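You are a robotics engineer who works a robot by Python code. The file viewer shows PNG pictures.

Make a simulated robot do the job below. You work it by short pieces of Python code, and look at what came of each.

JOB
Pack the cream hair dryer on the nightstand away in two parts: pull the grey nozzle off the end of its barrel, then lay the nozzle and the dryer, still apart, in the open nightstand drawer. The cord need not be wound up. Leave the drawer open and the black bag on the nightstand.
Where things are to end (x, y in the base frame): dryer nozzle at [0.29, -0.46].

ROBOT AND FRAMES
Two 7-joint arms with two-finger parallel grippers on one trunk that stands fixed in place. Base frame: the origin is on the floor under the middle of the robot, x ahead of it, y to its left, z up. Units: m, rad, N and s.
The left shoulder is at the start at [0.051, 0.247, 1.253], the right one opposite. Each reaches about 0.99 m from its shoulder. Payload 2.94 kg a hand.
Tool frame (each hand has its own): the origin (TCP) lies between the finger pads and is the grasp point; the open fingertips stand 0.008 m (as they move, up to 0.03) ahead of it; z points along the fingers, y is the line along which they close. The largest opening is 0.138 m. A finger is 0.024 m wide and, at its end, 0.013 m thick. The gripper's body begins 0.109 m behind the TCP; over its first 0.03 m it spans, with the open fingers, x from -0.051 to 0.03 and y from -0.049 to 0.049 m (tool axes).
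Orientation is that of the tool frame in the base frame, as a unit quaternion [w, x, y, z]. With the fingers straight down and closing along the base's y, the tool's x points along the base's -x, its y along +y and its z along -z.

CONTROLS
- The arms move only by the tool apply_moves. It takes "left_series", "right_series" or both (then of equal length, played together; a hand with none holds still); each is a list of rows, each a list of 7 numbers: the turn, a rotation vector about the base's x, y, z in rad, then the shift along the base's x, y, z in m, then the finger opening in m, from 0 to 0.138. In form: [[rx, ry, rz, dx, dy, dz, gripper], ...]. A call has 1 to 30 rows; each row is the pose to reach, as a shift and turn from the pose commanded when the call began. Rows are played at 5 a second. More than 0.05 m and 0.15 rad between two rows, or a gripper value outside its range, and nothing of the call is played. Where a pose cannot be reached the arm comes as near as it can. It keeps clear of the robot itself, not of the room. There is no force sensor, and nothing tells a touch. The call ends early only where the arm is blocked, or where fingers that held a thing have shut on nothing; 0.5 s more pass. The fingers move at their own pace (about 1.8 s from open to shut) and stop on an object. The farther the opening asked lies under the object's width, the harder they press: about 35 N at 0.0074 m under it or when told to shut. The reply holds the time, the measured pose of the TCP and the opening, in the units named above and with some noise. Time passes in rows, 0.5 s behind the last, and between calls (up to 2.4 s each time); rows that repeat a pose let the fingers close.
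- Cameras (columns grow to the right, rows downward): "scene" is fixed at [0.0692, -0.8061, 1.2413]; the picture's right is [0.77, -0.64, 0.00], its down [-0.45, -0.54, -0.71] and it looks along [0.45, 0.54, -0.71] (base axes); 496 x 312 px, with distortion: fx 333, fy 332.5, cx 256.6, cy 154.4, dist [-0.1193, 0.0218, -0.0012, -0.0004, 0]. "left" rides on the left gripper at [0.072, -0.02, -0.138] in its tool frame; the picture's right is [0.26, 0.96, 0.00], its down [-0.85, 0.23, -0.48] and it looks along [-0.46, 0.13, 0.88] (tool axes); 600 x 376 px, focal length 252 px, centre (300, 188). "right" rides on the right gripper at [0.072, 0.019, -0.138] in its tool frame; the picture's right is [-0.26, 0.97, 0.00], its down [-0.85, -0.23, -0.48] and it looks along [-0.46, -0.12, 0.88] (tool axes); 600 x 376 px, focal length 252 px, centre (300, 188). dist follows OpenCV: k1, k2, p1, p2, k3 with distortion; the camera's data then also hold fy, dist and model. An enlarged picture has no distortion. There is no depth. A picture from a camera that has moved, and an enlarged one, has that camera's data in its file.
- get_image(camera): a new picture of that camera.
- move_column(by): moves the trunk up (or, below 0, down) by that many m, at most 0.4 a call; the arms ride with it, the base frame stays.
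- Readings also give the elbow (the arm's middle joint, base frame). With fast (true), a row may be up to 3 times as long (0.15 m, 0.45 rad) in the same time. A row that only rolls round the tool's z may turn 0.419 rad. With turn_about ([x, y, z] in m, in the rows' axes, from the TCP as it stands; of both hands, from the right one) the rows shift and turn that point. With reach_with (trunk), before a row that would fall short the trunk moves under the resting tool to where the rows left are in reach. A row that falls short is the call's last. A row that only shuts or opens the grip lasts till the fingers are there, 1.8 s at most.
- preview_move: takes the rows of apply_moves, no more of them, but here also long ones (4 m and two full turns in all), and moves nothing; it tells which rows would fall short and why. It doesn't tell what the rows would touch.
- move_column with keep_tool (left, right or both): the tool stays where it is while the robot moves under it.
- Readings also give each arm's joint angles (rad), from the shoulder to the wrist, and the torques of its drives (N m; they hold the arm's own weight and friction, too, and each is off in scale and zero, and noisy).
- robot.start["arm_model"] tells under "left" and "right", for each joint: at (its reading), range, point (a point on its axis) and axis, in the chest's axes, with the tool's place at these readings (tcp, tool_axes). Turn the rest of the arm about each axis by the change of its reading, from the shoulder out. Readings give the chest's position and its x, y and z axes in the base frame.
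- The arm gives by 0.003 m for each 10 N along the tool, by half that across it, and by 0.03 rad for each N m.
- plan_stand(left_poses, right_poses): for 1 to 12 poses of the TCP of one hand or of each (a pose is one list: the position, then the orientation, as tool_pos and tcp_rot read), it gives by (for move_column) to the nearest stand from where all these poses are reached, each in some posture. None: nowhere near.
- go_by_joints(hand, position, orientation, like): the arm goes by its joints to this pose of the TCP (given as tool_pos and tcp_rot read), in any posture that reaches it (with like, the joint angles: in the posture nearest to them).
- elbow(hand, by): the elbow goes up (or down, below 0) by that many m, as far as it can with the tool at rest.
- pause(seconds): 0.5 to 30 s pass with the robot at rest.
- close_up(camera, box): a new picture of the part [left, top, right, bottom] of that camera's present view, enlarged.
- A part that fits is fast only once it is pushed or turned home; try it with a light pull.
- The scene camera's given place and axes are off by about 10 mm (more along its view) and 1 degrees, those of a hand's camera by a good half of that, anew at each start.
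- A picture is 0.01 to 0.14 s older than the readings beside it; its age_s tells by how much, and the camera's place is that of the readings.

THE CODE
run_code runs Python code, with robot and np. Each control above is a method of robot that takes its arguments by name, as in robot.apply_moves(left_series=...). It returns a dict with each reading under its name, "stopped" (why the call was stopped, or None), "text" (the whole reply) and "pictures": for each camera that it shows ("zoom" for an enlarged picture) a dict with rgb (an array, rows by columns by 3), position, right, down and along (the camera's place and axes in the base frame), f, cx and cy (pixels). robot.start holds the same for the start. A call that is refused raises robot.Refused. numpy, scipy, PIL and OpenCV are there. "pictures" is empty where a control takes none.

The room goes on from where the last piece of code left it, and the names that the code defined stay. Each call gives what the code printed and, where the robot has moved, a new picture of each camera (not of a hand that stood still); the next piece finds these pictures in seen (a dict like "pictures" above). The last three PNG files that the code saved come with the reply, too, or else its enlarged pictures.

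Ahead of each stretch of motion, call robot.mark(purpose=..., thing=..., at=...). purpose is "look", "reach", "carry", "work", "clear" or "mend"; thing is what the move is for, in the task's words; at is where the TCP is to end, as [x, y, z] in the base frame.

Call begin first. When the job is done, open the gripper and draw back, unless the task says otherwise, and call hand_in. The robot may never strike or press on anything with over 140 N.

Request:
begin()

```text
The code runs in /workdir/runs/start0.
time: 0.0
left_tool_pos: [0.4309, -0.0101, 0.841]
left_tcp_rot: [0.0, -0.001, 1.0, 0.0]
left_finger_gap: 0.138
left_joint angles: [0.709, 0.278, -0.948, 2.005, 0.782, -2.011, 1.419]
left_joint torques: [16.79, -2.55, 4.9, 8.53, -0.84, 0.15, -0.36]
left_elbow: [0.296, 0.2933, 0.9695]
right_tool_pos: [0.3162, -0.399, 0.861]
right_tcp_rot: [0.0, 0.0, 1.0, 0.0]
right_finger_gap: 0.1382
right_joint angles: [-0.08, 1.506, -0.365, 2.51, 1.129, -1.344, 0.972]
right_joint torques: [7.29, 16.21, 8.68, 3.45, -1.25, -0.01, 0.19]
right_elbow: [0.0492, -0.6214, 1.209]
trunk travel left (down, up): [-0.42, 0.314]
chest position: [0.0188, -0.0012, 1.2493]
chest axes: [[0.9989, 0.0002, -0.047], [-0.0002, 1.0, 0.0003], [0.047, -0.0003, 0.9989]]
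at 0 s; pictures: scene, right, left
```

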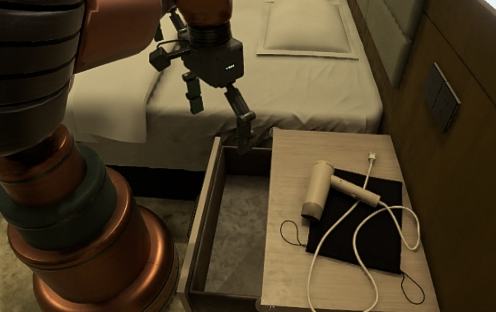

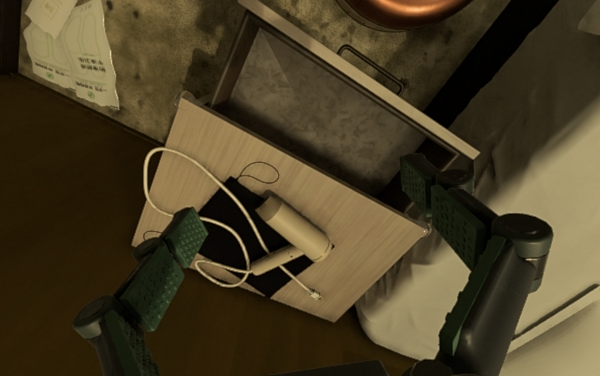

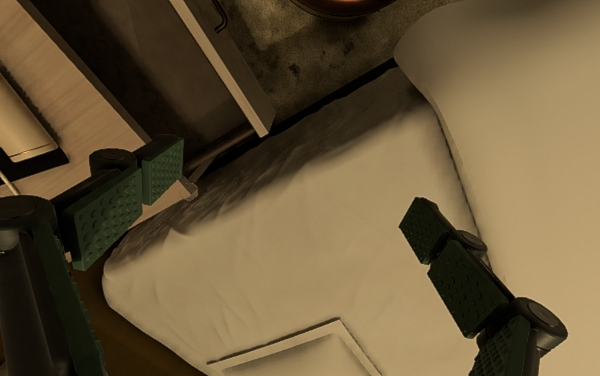

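```python
import numpy as np, cv2, json
from PIL import Image
S=robot.start
print(S.keys())
for c,p in S['pictures'].items():
    print(c,{k:(v if k!='rgb' else v.shape) for k,v in p.items()})
print(S['arm_model'])
z1=robot.close_up(camera='scene',box=[270,130,440,290])
z2=robot.close_up(camera='right',box=[220,170,360,310])
z3=robot.close_up(camera='scene',box=[170,110,470,312])
for i,z in enumerate([z1,z2,z3]):
    p=z['pictures']['zoom']; print({k:(v if k!='rgb' else v.shape) for k,v in p.items()})
    Image.fromarray(p['rgb']).save(f'z{i}.png')
```

```text
dict_keys(['stopped', 'text', 'time', 'left_tool_pos', 'left_tcp_rot', 'left_finger_gap', 'left_joint angles', 'left_joint torques', 'left_elbow', 'right_tool_pos', 'right_tcp_rot', 'right_finger_gap', 'right_joint angles', 'right_joint torques', 'right_elbow', 'trunk travel left (down, up)', 'chest position', 'chest axes', 'pictures', 'arm_model'])
scene {'position': array([ 0.0692, -0.8061,  1.2413]), 'right': array([ 0.767 , -0.6416,  0.    ]), 'down': array([-0.4539, -0.5425, -0.7068]), 'along': array([ 0.4535,  0.5421, -0.7074]), 'f': 333.0, 'cx': 256.6, 'cy': 154.4, 'fy': 332.5, 'dist': array([-0.1193,  0.0218, -0.0012, -0.0004,  0.    ]), 'model': 'radial', 'age_s': 0.118, 'rgb': (312, 496, 3)}
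right {'position': array([ 0.2449, -0.38  ,  1.0001]), 'right': array([ 0.2598,  0.9657, -0.001 ]), 'down': array([ 0.8491, -0.228 ,  0.4765]), 'along': array([ 0.4599, -0.1247, -0.8791]), 'f': 251.9, 'cx': 300.0, 'cy': 188.0, 'age_s': 0.132, 'rgb': (376, 600, 3)}
left {'position': array([ 0.3609, -0.0298,  0.9792]), 'right': array([-0.2621,  0.965 , -0.0011]), 'down': array([0.8487, 0.231 , 0.4757]), 'along': array([ 0.4593,  0.1237, -0.8797]), 'f': 251.9, 'cx': 300.0, 'cy': 188.0, 'age_s': 0.139, 'rgb': (376, 600, 3)}
{'left': {'at': [0.70878, 0.27821, -0.94754, 2.00521, 0.78261, -2.0101, 1.41843], 'range': [[-1.15192, 2.96706], [-0.40143, 2.56563], [-2.56563, 2.56563], [0.03491, 2.51327], [-2.86234, 2.86234], [-2.00713, 2.00713], [-3.00197, 3.00197]], 'point': [[0.0197, 0.1753, 0.0001], [0.034, 0.2477, 0.0051], [0.1071, 0.2706, -0.0771], [0.2913, 0.2956, -0.2644], [0.3288, 0.1906, -0.2359], [0.4211, -0.0097, -0.1315], [0.4236, -0.0097, -0.1864]], 'axis': [[0.0, -0.9554, -0.2952], [0.759, -0.1922, 0.6221], [-0.6509, -0.2033, 0.7314], [-0.6246, -0.4043, -0.6682], [-0.1175, 0.8945, -0.4314], [-0.9873, -0.152, -0.0464], [-0.047, 0.0002, 0.9989]], 'slides': [False, False, False, False, False, False, False], 'tcp': [0.4331, -0.0097, -0.3882], 'tool_axes': [[-0.9989, -0.0003, -0.047], [-0.0003, 1.0, -0.0002], [0.047, -0.0002, -0.9989]]}, 'right': {'at': [-0.08081, 1.5057, -0.36408, 2.50978, 1.1301, -1.34355, 0.97197], 'range': [[-1.15192, 2.96706], [-0.40143, 2.56563], [-2.56563, 2.56563], [0.03491, 2.51327], [-2.86234, 2.86234], [-2.00713, 2.00713], [-3.00197, 3.00197]], 'point': [[0.0197, -0.1745, 0.0002], [0.018, -0.2485, 0.0003], [0.0147, -0.3605, -0.0069], [0.0358, -0.6219, -0.0371], [0.1201, -0.5515, -0.0713], [0.3052, -0.399, -0.1158], [0.3078, -0.399, -0.1707]], 'axis':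 [[-0.0001, -0.9552, 0.2958], [-0.9967, 0.0239, 0.077], [-0.0288, -0.9976, -0.0636], [0.4253, -0.0699, 0.9024], [0.5576, 0.8056, -0.2004], [0.8262, -0.562, 0.0399], [0.0472, -0.0015, -0.9989]], 'slides': [False, False, False, False, False, False, False], 'tcp': [0.3173, -0.3994, -0.3725], 'tool_axes': [[-0.9989, -0.002, -0.0471], [-0.002, 1.0, -0.0016], [0.0472, -0.0015, -0.9989]]}}
{'position': array([ 0.0692, -0.8061,  1.2413]), 'right': array([ 0.767 , -0.6416,  0.    ]), 'down': array([-0.4539, -0.5425, -0.7068]), 'along': array([ 0.4535,  0.5421, -0.7074]), 'f': 611.2, 'cx': 56.7, 'cy': 46.2, 'age_s': 0.118, 'rgb': (312, 496, 3)}
{'position': array([ 0.2449, -0.38  ,  1.0001]), 'right': array([ 0.2598,  0.9657, -0.001 ]), 'down': array([ 0.8491, -0.228 ,  0.4765]), 'along': array([ 0.4599, -0.1247, -0.8791]), 'f': 676.4, 'cx': 326.9, 'cy': 48.3, 'age_s': 0.132, 'rgb': (376, 600, 3)}
{'position': array([ 0.0692, -0.8061,  1.2413]), 'right': array([ 0.767 , -0.6416,  0.    ]), 'down': array([-0.4539, -0.5425, -0.7068]), 'along': array([ 0.4535,  0.5421, -0.7074]), 'f': 475.2, 'cx': 146.6, 'cy': 66.5, 'age_s': 0.118, 'rgb': (312, 496, 3)}
at 0 s; pictures: z0.png, z1.png, z2.png
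```

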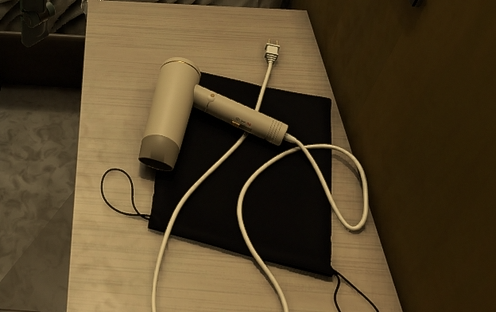

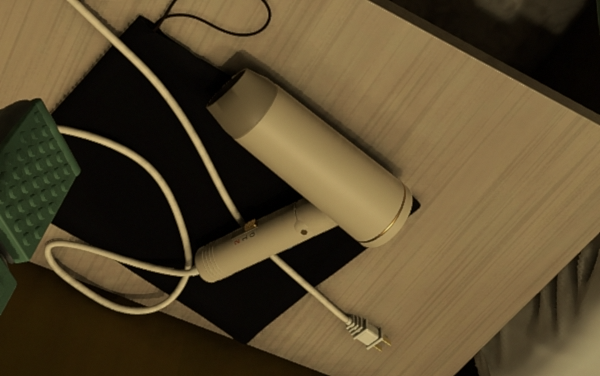

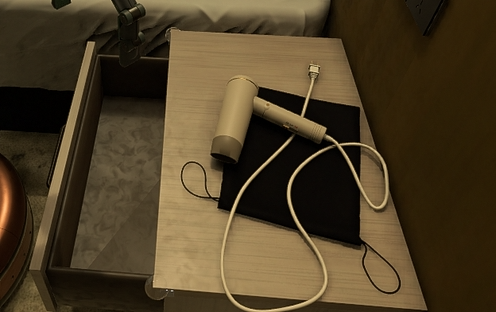

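```python
def ray(p,u,v):
    if p.get('dist') is not None and p.get('model'):
        K=np.array([[p['f'],0,p['cx']],[0,p.get('fy',p['f']),p['cy']],[0,0,1]])
        x,y=cv2.undistortPoints(np.array([[[u,v]]],float),K,np.array(p['dist'],float))[0,0]
    else:
        x=(u-p['cx'])/p['f']; y=(v-p['cy'])/p.get('fy',p['f'])
    d=x*np.array(p['right'])+y*np.array(p['down'])+np.array(p['along'])
    return np.array(p['position'],float), d/np.linalg.norm(d)
def onz(p,u,v,z):
    o,d=ray(p,u,v); return o+d*(z-o[2])/d[2]
def tri(*obs):
    A=np.zeros((3,3));b=np.zeros(3);R=[]
    for p,u,v in obs:
        o,d=ray(p,u,v);M=np.eye(3)-np.outer(d,d);A+=M;b+=M@o;R.append((o,M))
    X=np.linalg.solve(A,b)
    return X.round(4),[round(float(np.linalg.norm(M@(X-o))),4) for o,M in R]
def proj(p,X):
    X=np.atleast_2d(X)-np.array(p['position'])
    c=np.stack([X@np.array(p['right']),X@np.array(p['down']),X@np.array(p['along'])],1)
    if p.get('dist') is not None and p.get('model'):
        K=np.array([[p['f'],0,p['cx']],[0,p.get('fy',p['f']),p['cy']],[0,0,1]])
        return cv2.projectPoints(c,np.zeros(3),np.zeros(3),K,np.array(p['dist'],float))[0][:,0]
    return np.stack([p['cx']+p['f']*c[:,0]/c[:,2],p['cy']+p.get('fy',p['f'])*c[:,1]/c[:,2]],1)
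def zoom(cam,box):
    return robot.close_up(camera=cam,box=list(box))['pictures']['zoom']
def save(p,name,s=2,gam=0.7,grid=False):
    im=(255*(p['rgb']/255.)**gam).astype(np.uint8)
    im=cv2.resize(im,None,fx=s,fy=s,interpolation=cv2.INTER_CUBIC)
    if grid:
        for x in range(0,p['rgb'].shape[1],50):
            cv2.line(im,(int((x+.5)*s),0),(int((x+.5)*s),8),(0,255,255),1);cv2.putText(im,str(x),(int(x*s),20),0,0.4,(0,255,255),1)
        for y in range(0,p['rgb'].shape[0],50):
            cv2.line(im,(0,int((y+.5)*s)),(8,int((y+.5)*s)),(0,255,255),1);cv2.putText(im,str(y),(10,int(y*s)+4),0,0.4,(0,255,255),1)
    Image.fromarray(im).save(name)
    return im
zs=zoom('scene',[290,150,390,230])
zr=zoom('right',[240,185,345,285])
zl=zoom('left',[0,50,150,200])
save(zs,'a.png');save(zr,'b.png');save(zl,'c.png')
```

```text
at 0 s; pictures: a.png, b.png, c.png
```

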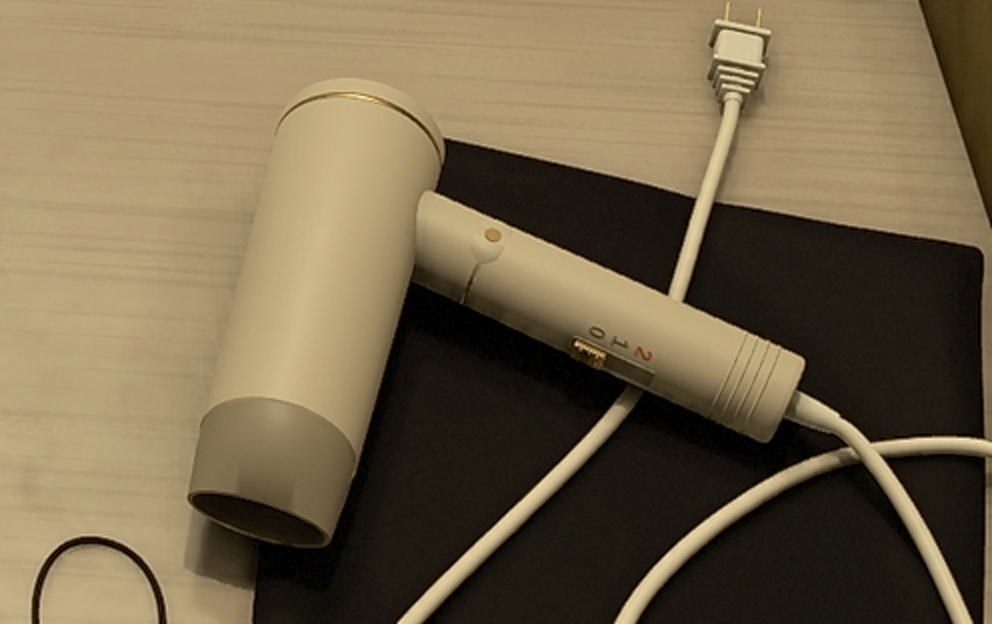

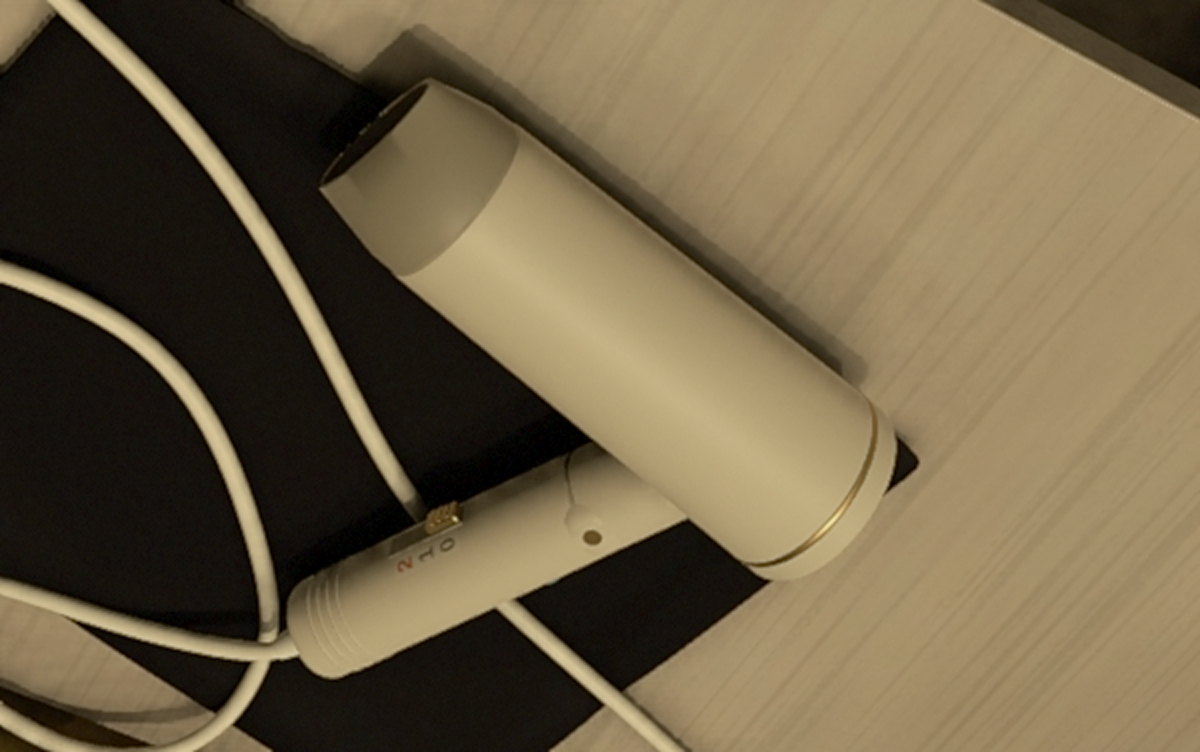

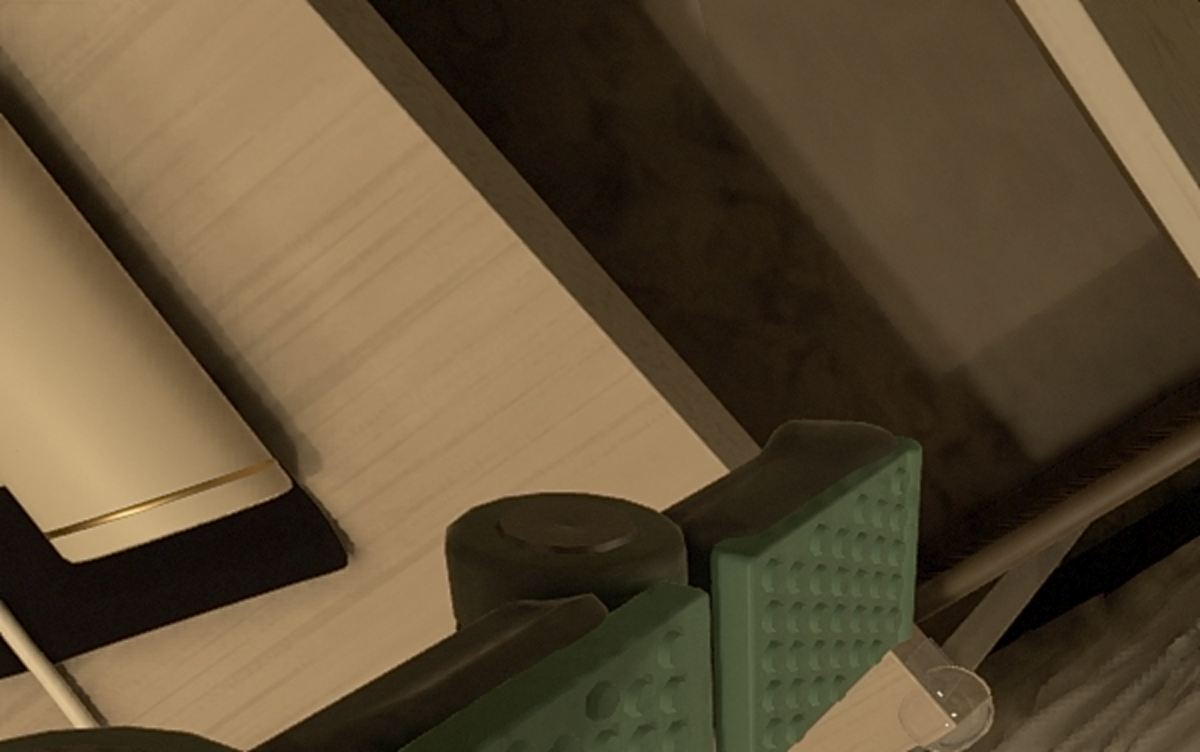

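```python
h=lambda p,u,v:(p,u/2,v/2)
print('hinge dot',tri(h(zs,492,235),h(zr,592,537)))
print('label 2',tri(h(zs,643,355),h(zr,405,565)))
print('label 0',tri(h(zs,596,332),h(zr,447,545)))
print('switch',tri(h(zs,588,352),h(zr,443,517)))
print('nozzle tip L',tri(h(zs,189,497),h(zr,428,81)))
print('nozzle tip R',tri(h(zs,330,541),h(zr,321,187)))
print('cord exit',tri(h(zs,795,405),h(zr,290,645)))
print('bag corner',tri(h(zl,346,565),h(zr,918,462)))
zs2=zoom('scene',[170,110,470,312]); zr2=zoom('right',[120,0,490,330]); zl2=zoom('left',[0,0,300,250])
save(zs2,'a.png',s=2.5);save(zr2,'b.png',s=2.5);save(zl2,'c.png',s=2.5)
```

```text
hinge dot (array([ 0.6236, -0.5058,  0.5672]), [0.0111, 0.0111])
label 2 (array([ 0.6315, -0.5691,  0.5544]), [0.011, 0.011])
label 0 (array([ 0.6255, -0.5531,  0.5562]), [0.0109, 0.0109])
switch (array([ 0.6224, -0.5541,  0.5476]), [0.0103, 0.0103])
nozzle tip L (array([ 0.4733, -0.5088,  0.5455]), [0.0096, 0.0096])
nozzle tip R (array([ 0.4981, -0.5495,  0.5443]), [0.0105, 0.0105])
cord exit (array([ 0.6536, -0.6154,  0.5552]), [0.0113, 0.0113])
bag corner (array([ 0.6571, -0.4058,  0.5381]), [0.0032, 0.0032])
at 0 s; pictures: a.png, b.png, c.png
```

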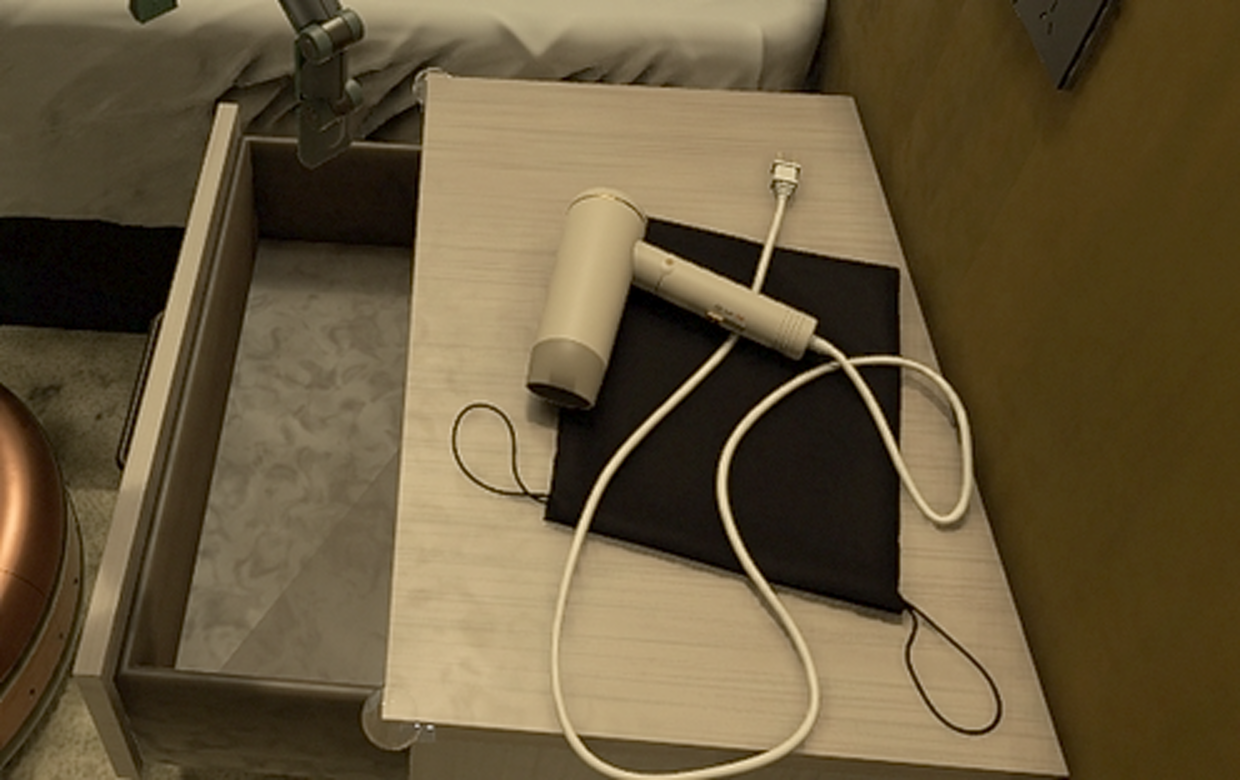

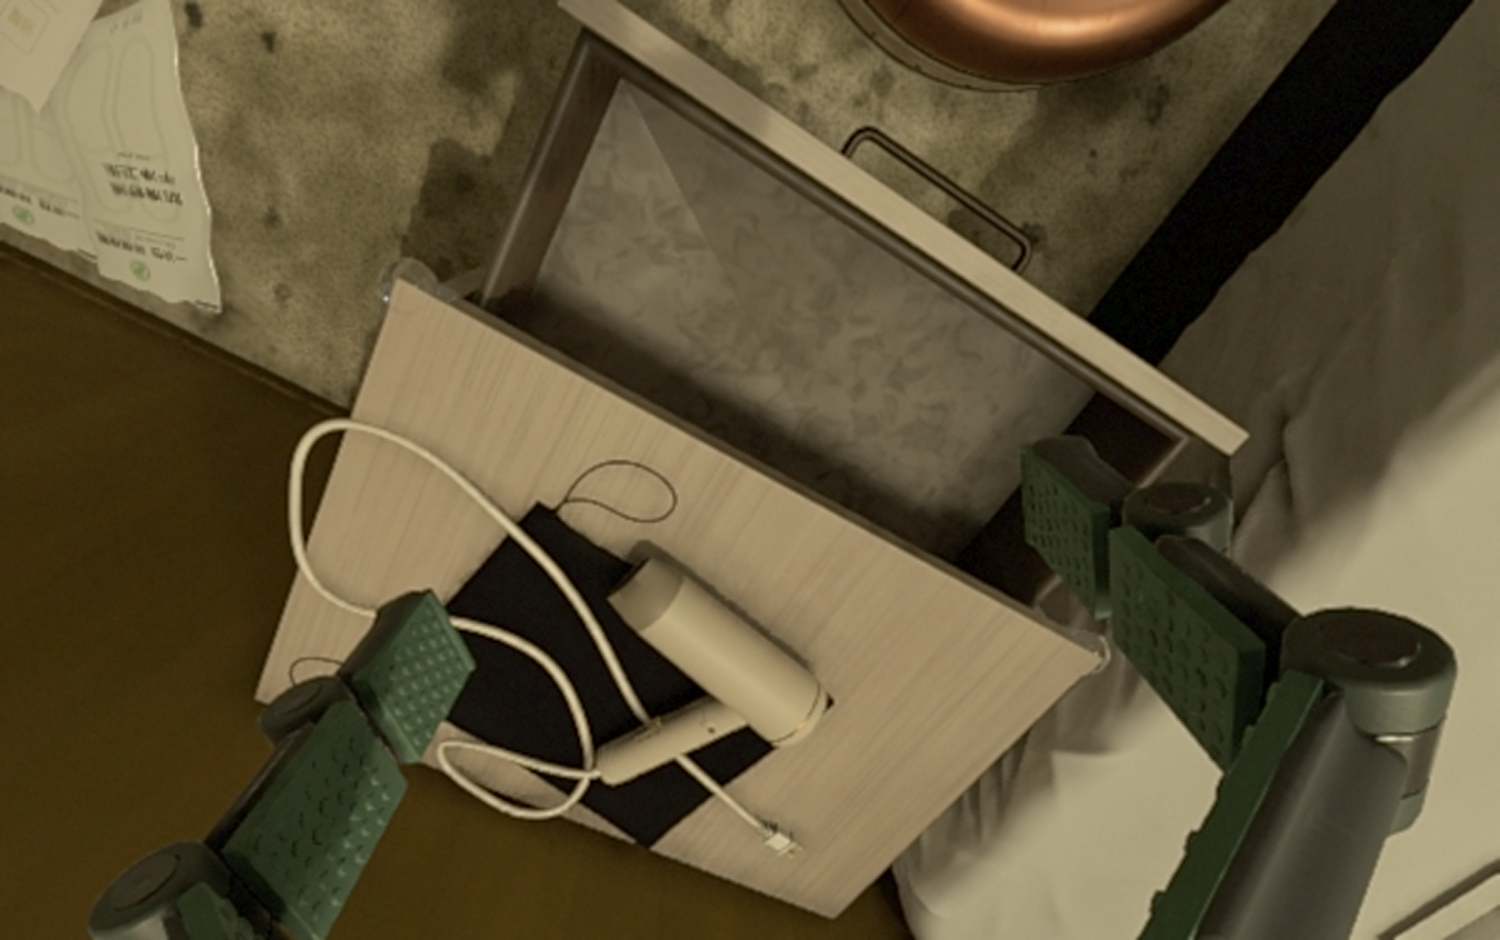

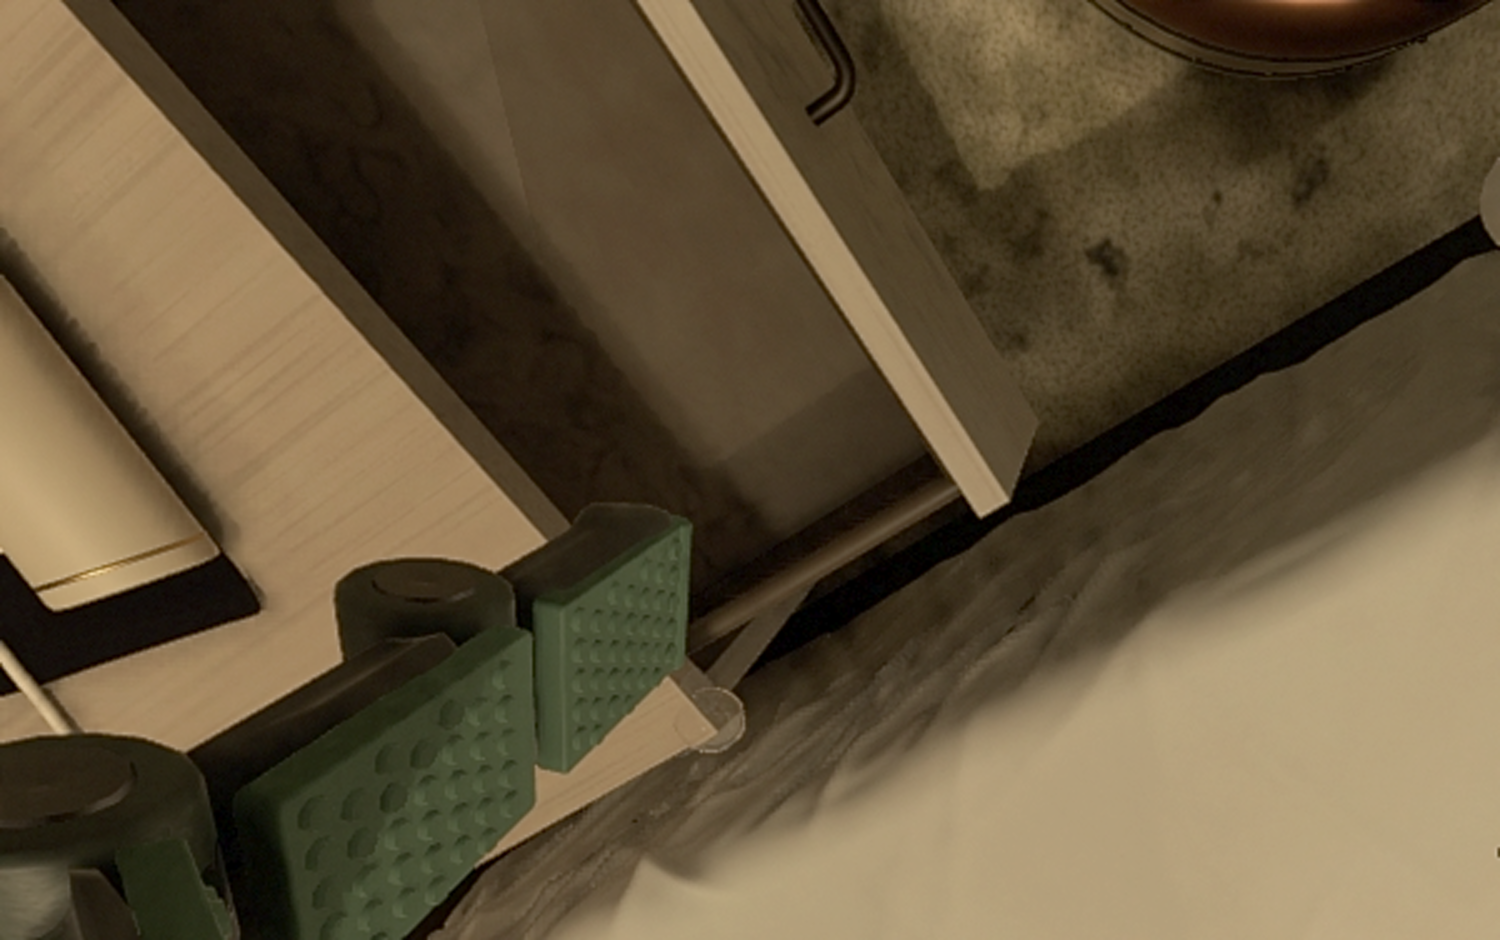

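```python
from scipy.spatial.transform import Rotation as Rot
def Rq(q): return Rot.from_quat([q[1],q[2],q[3],q[0]]).as_matrix()
def qR(R):
    q=Rot.from_matrix(R).as_quat(); return [float(q[3]),float(q[0]),float(q[1]),float(q[2])]
def tips(pos,q,gap,z=0.008):
    R=Rq(q); return np.array([np.array(pos)+R@np.array([sx*0.012,sy*gap/2,z]) for sy in(-1,1) for sx in(-1,1)])
zs3=zoom('scene',[170,70,270,160])
def mark(p,name,pts,s=2.5,gam=0.6):
    im=save(p,name,s=s,gam=gam)
    for i,(u,v) in enumerate(proj(p,pts)):
        c=(int(round((u)*s)),int(round((v)*s)))
        if abs(c[0])<1e5 and abs(c[1])<1e5:
            cv2.circle(im,c,2,(255,0,0),-1);cv2.putText(im,str(i),(c[0]+4,c[1]-4),0,0.5,(255,0,0),1)
    Image.fromarray(im).save(name)
TR=tips(S['right_tool_pos'],S['right_tcp_rot'],0.138);TL=tips(S['left_tool_pos'],S['left_tcp_rot'],0.138)
mark(zs3,'a.png',TR,gam=0.5);mark(S['pictures']['right'],'b.png',TR);mark(S['pictures']['left'],'c.png',TL)
```

```text
at 0 s; pictures: a.png, b.png, c.png
```

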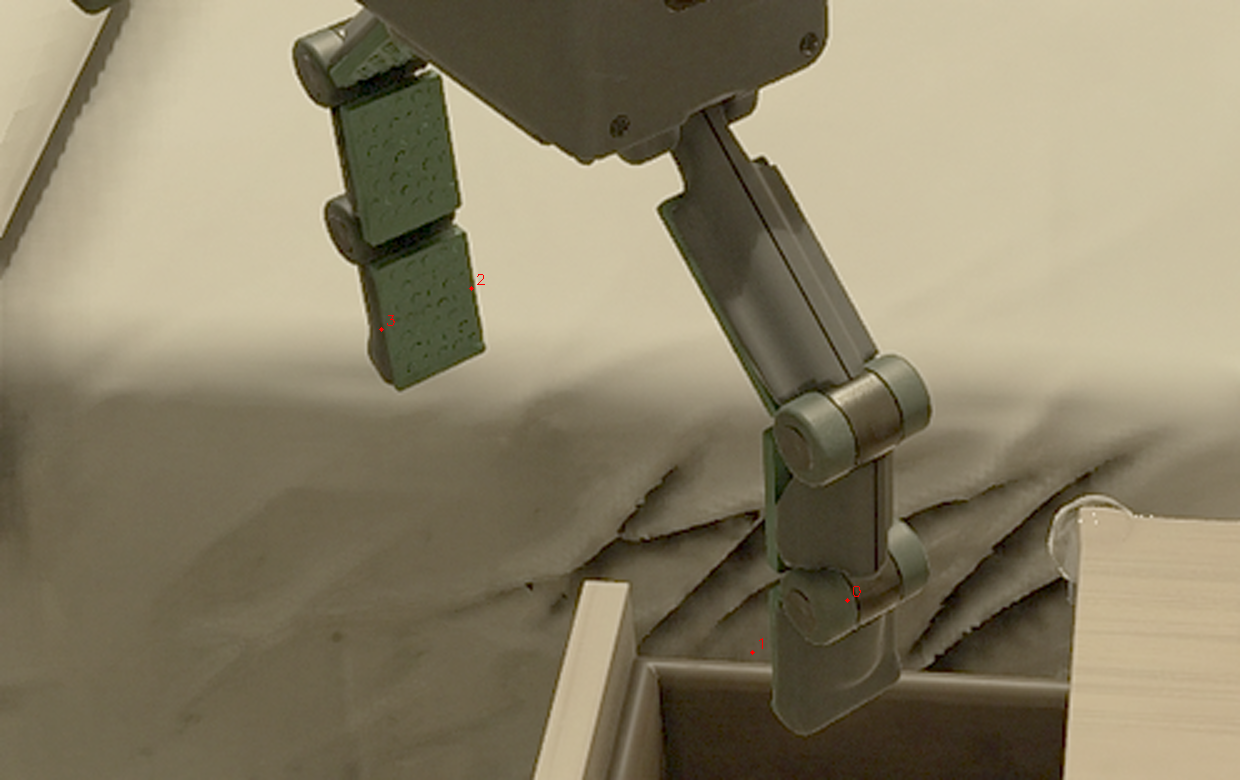

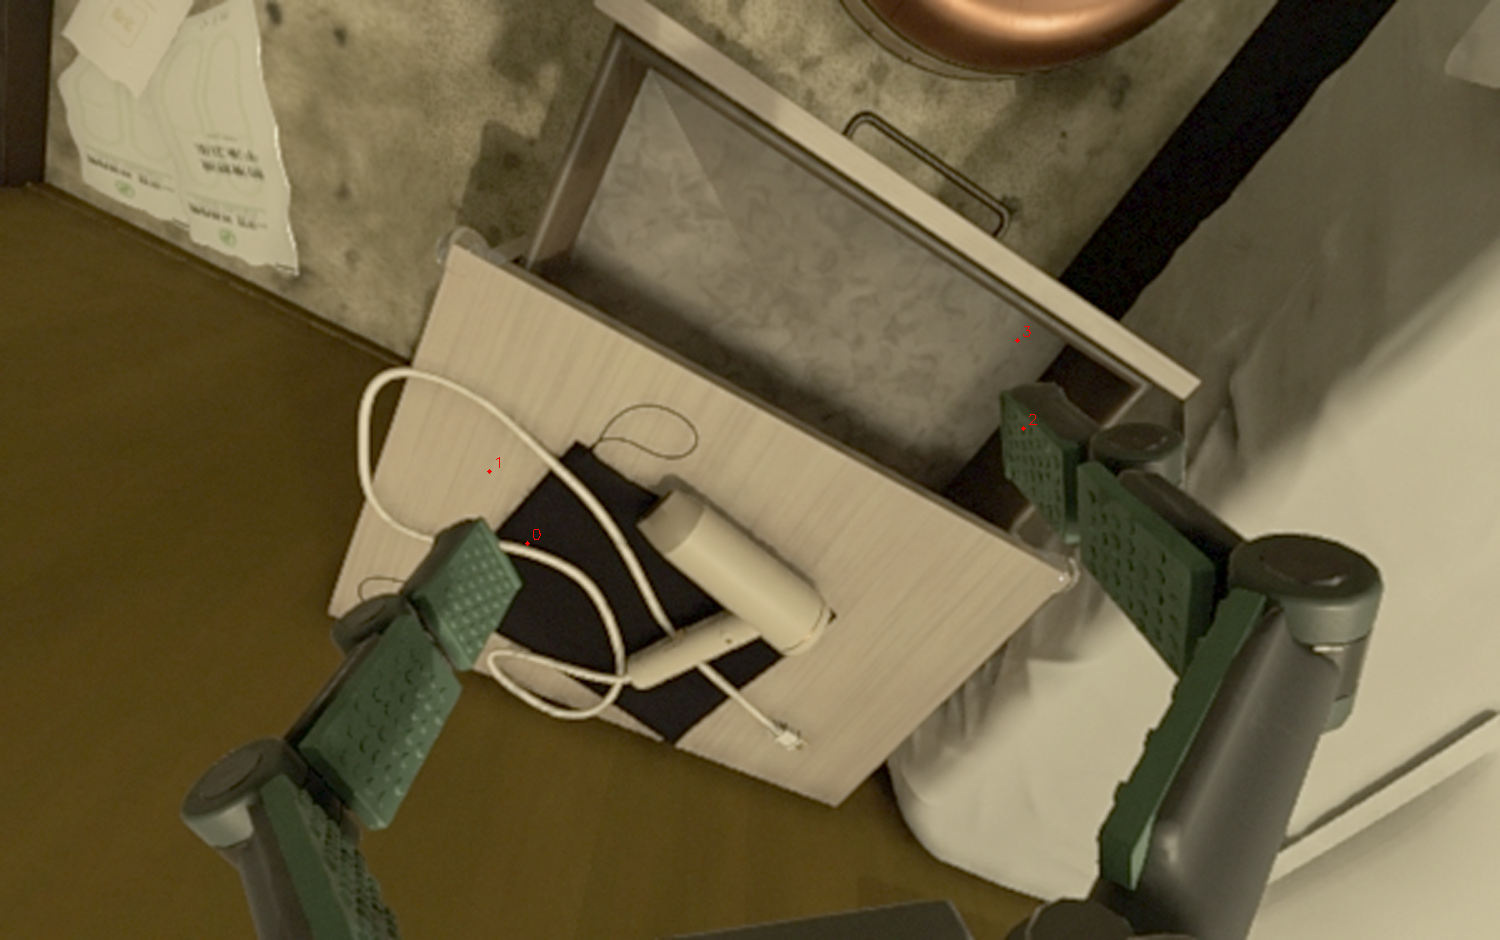

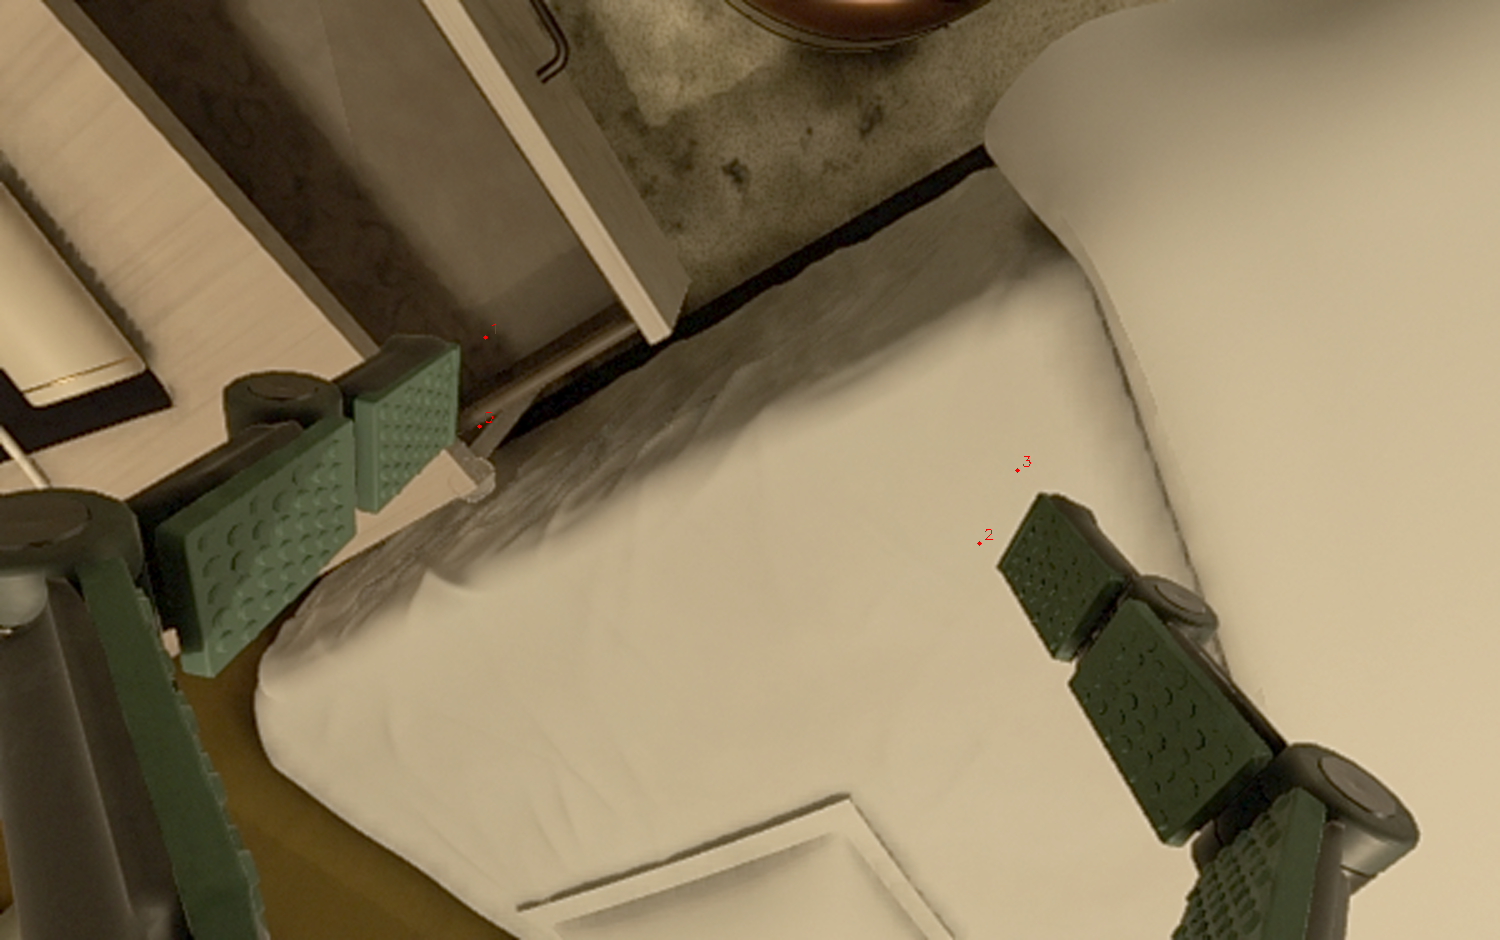

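```python
fr1=zoom('right',[90,195,230,340]); fr2=zoom('right',[385,140,530,285])
save(fr1,'a.png',s=2.5,gam=0.5);save(fr2,'b.png',s=2.5,gam=0.5)
```

```text
at 0 s; pictures: a.png, b.png
```

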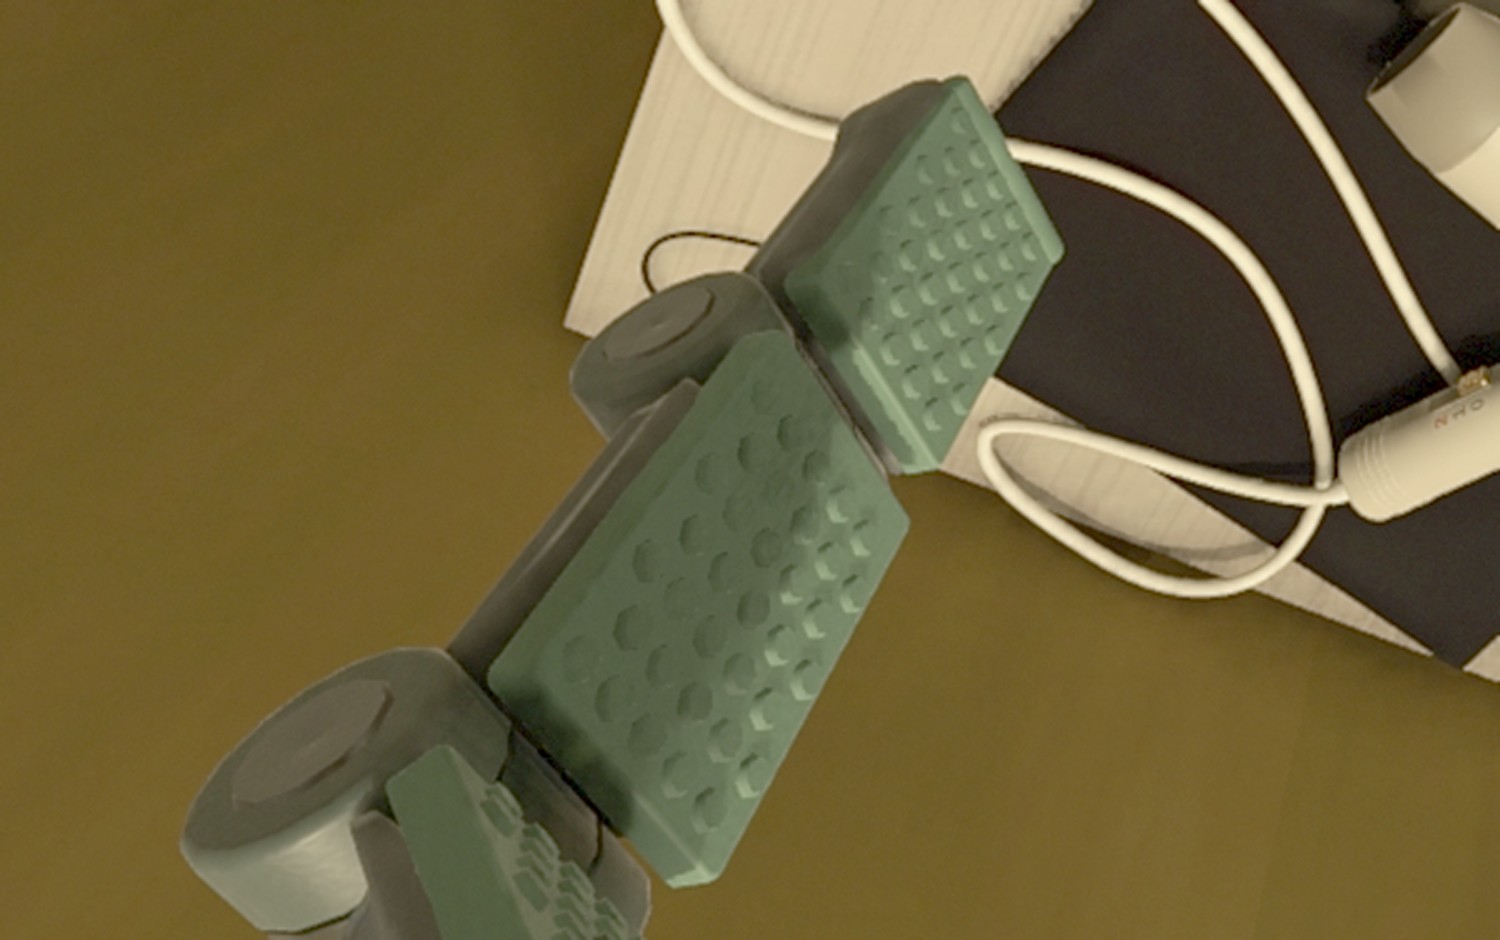

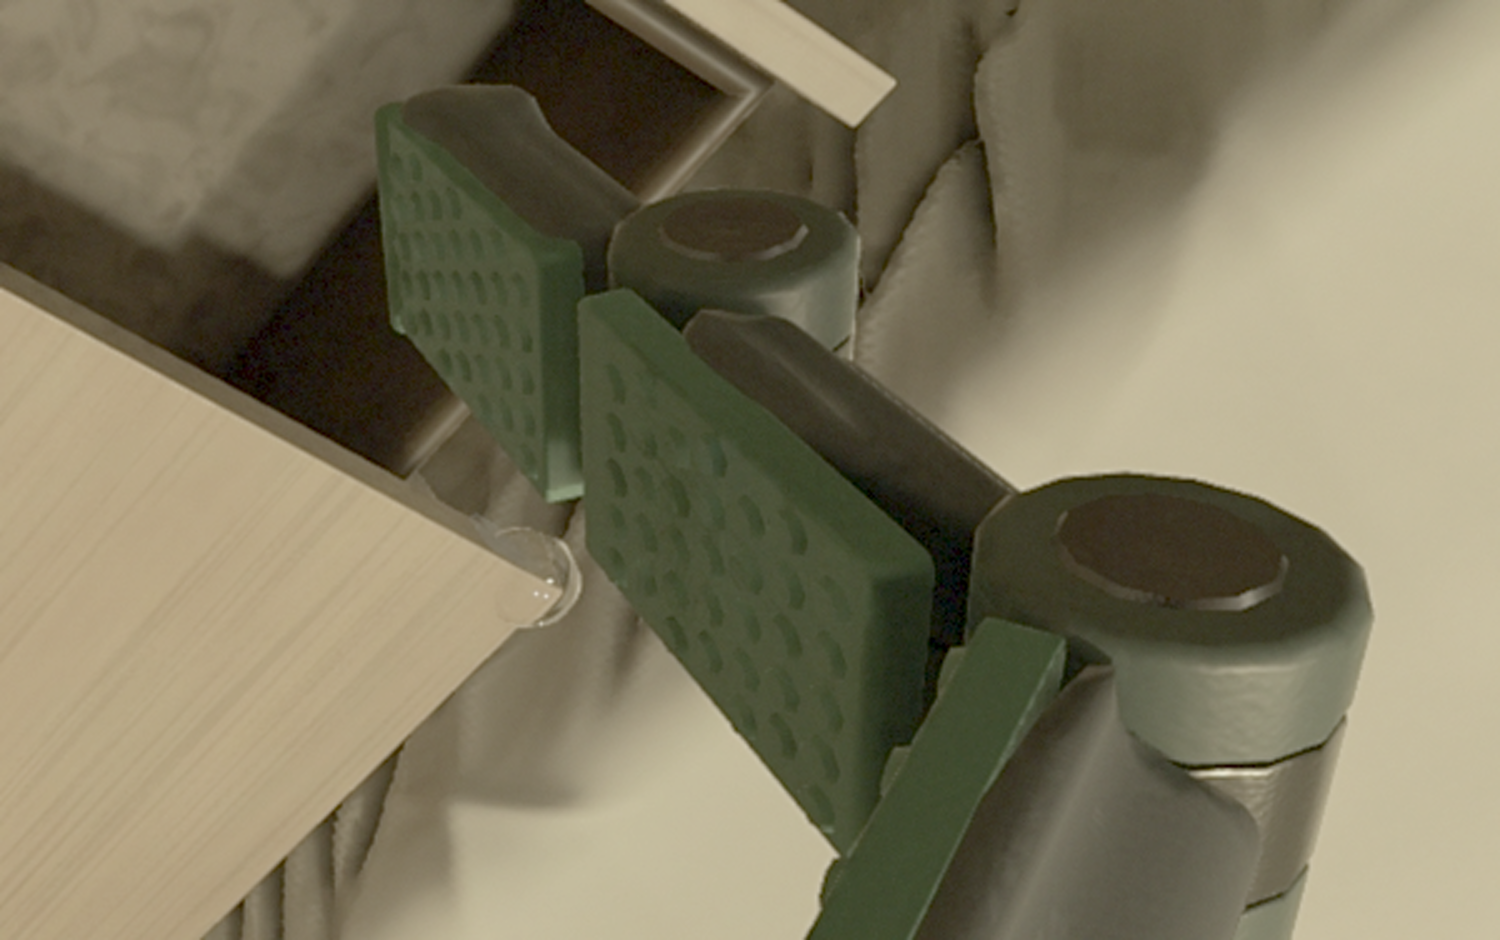

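```python
fl1=zoom('left',[50,125,200,280]); fl2=zoom('left',[385,190,530,345])
save(fl1,'d.png',s=2.5,gam=0.5);save(fl2,'e.png',s=2.5,gam=0.45)
```

```text
at 0 s; pictures: d.png, e.png
```

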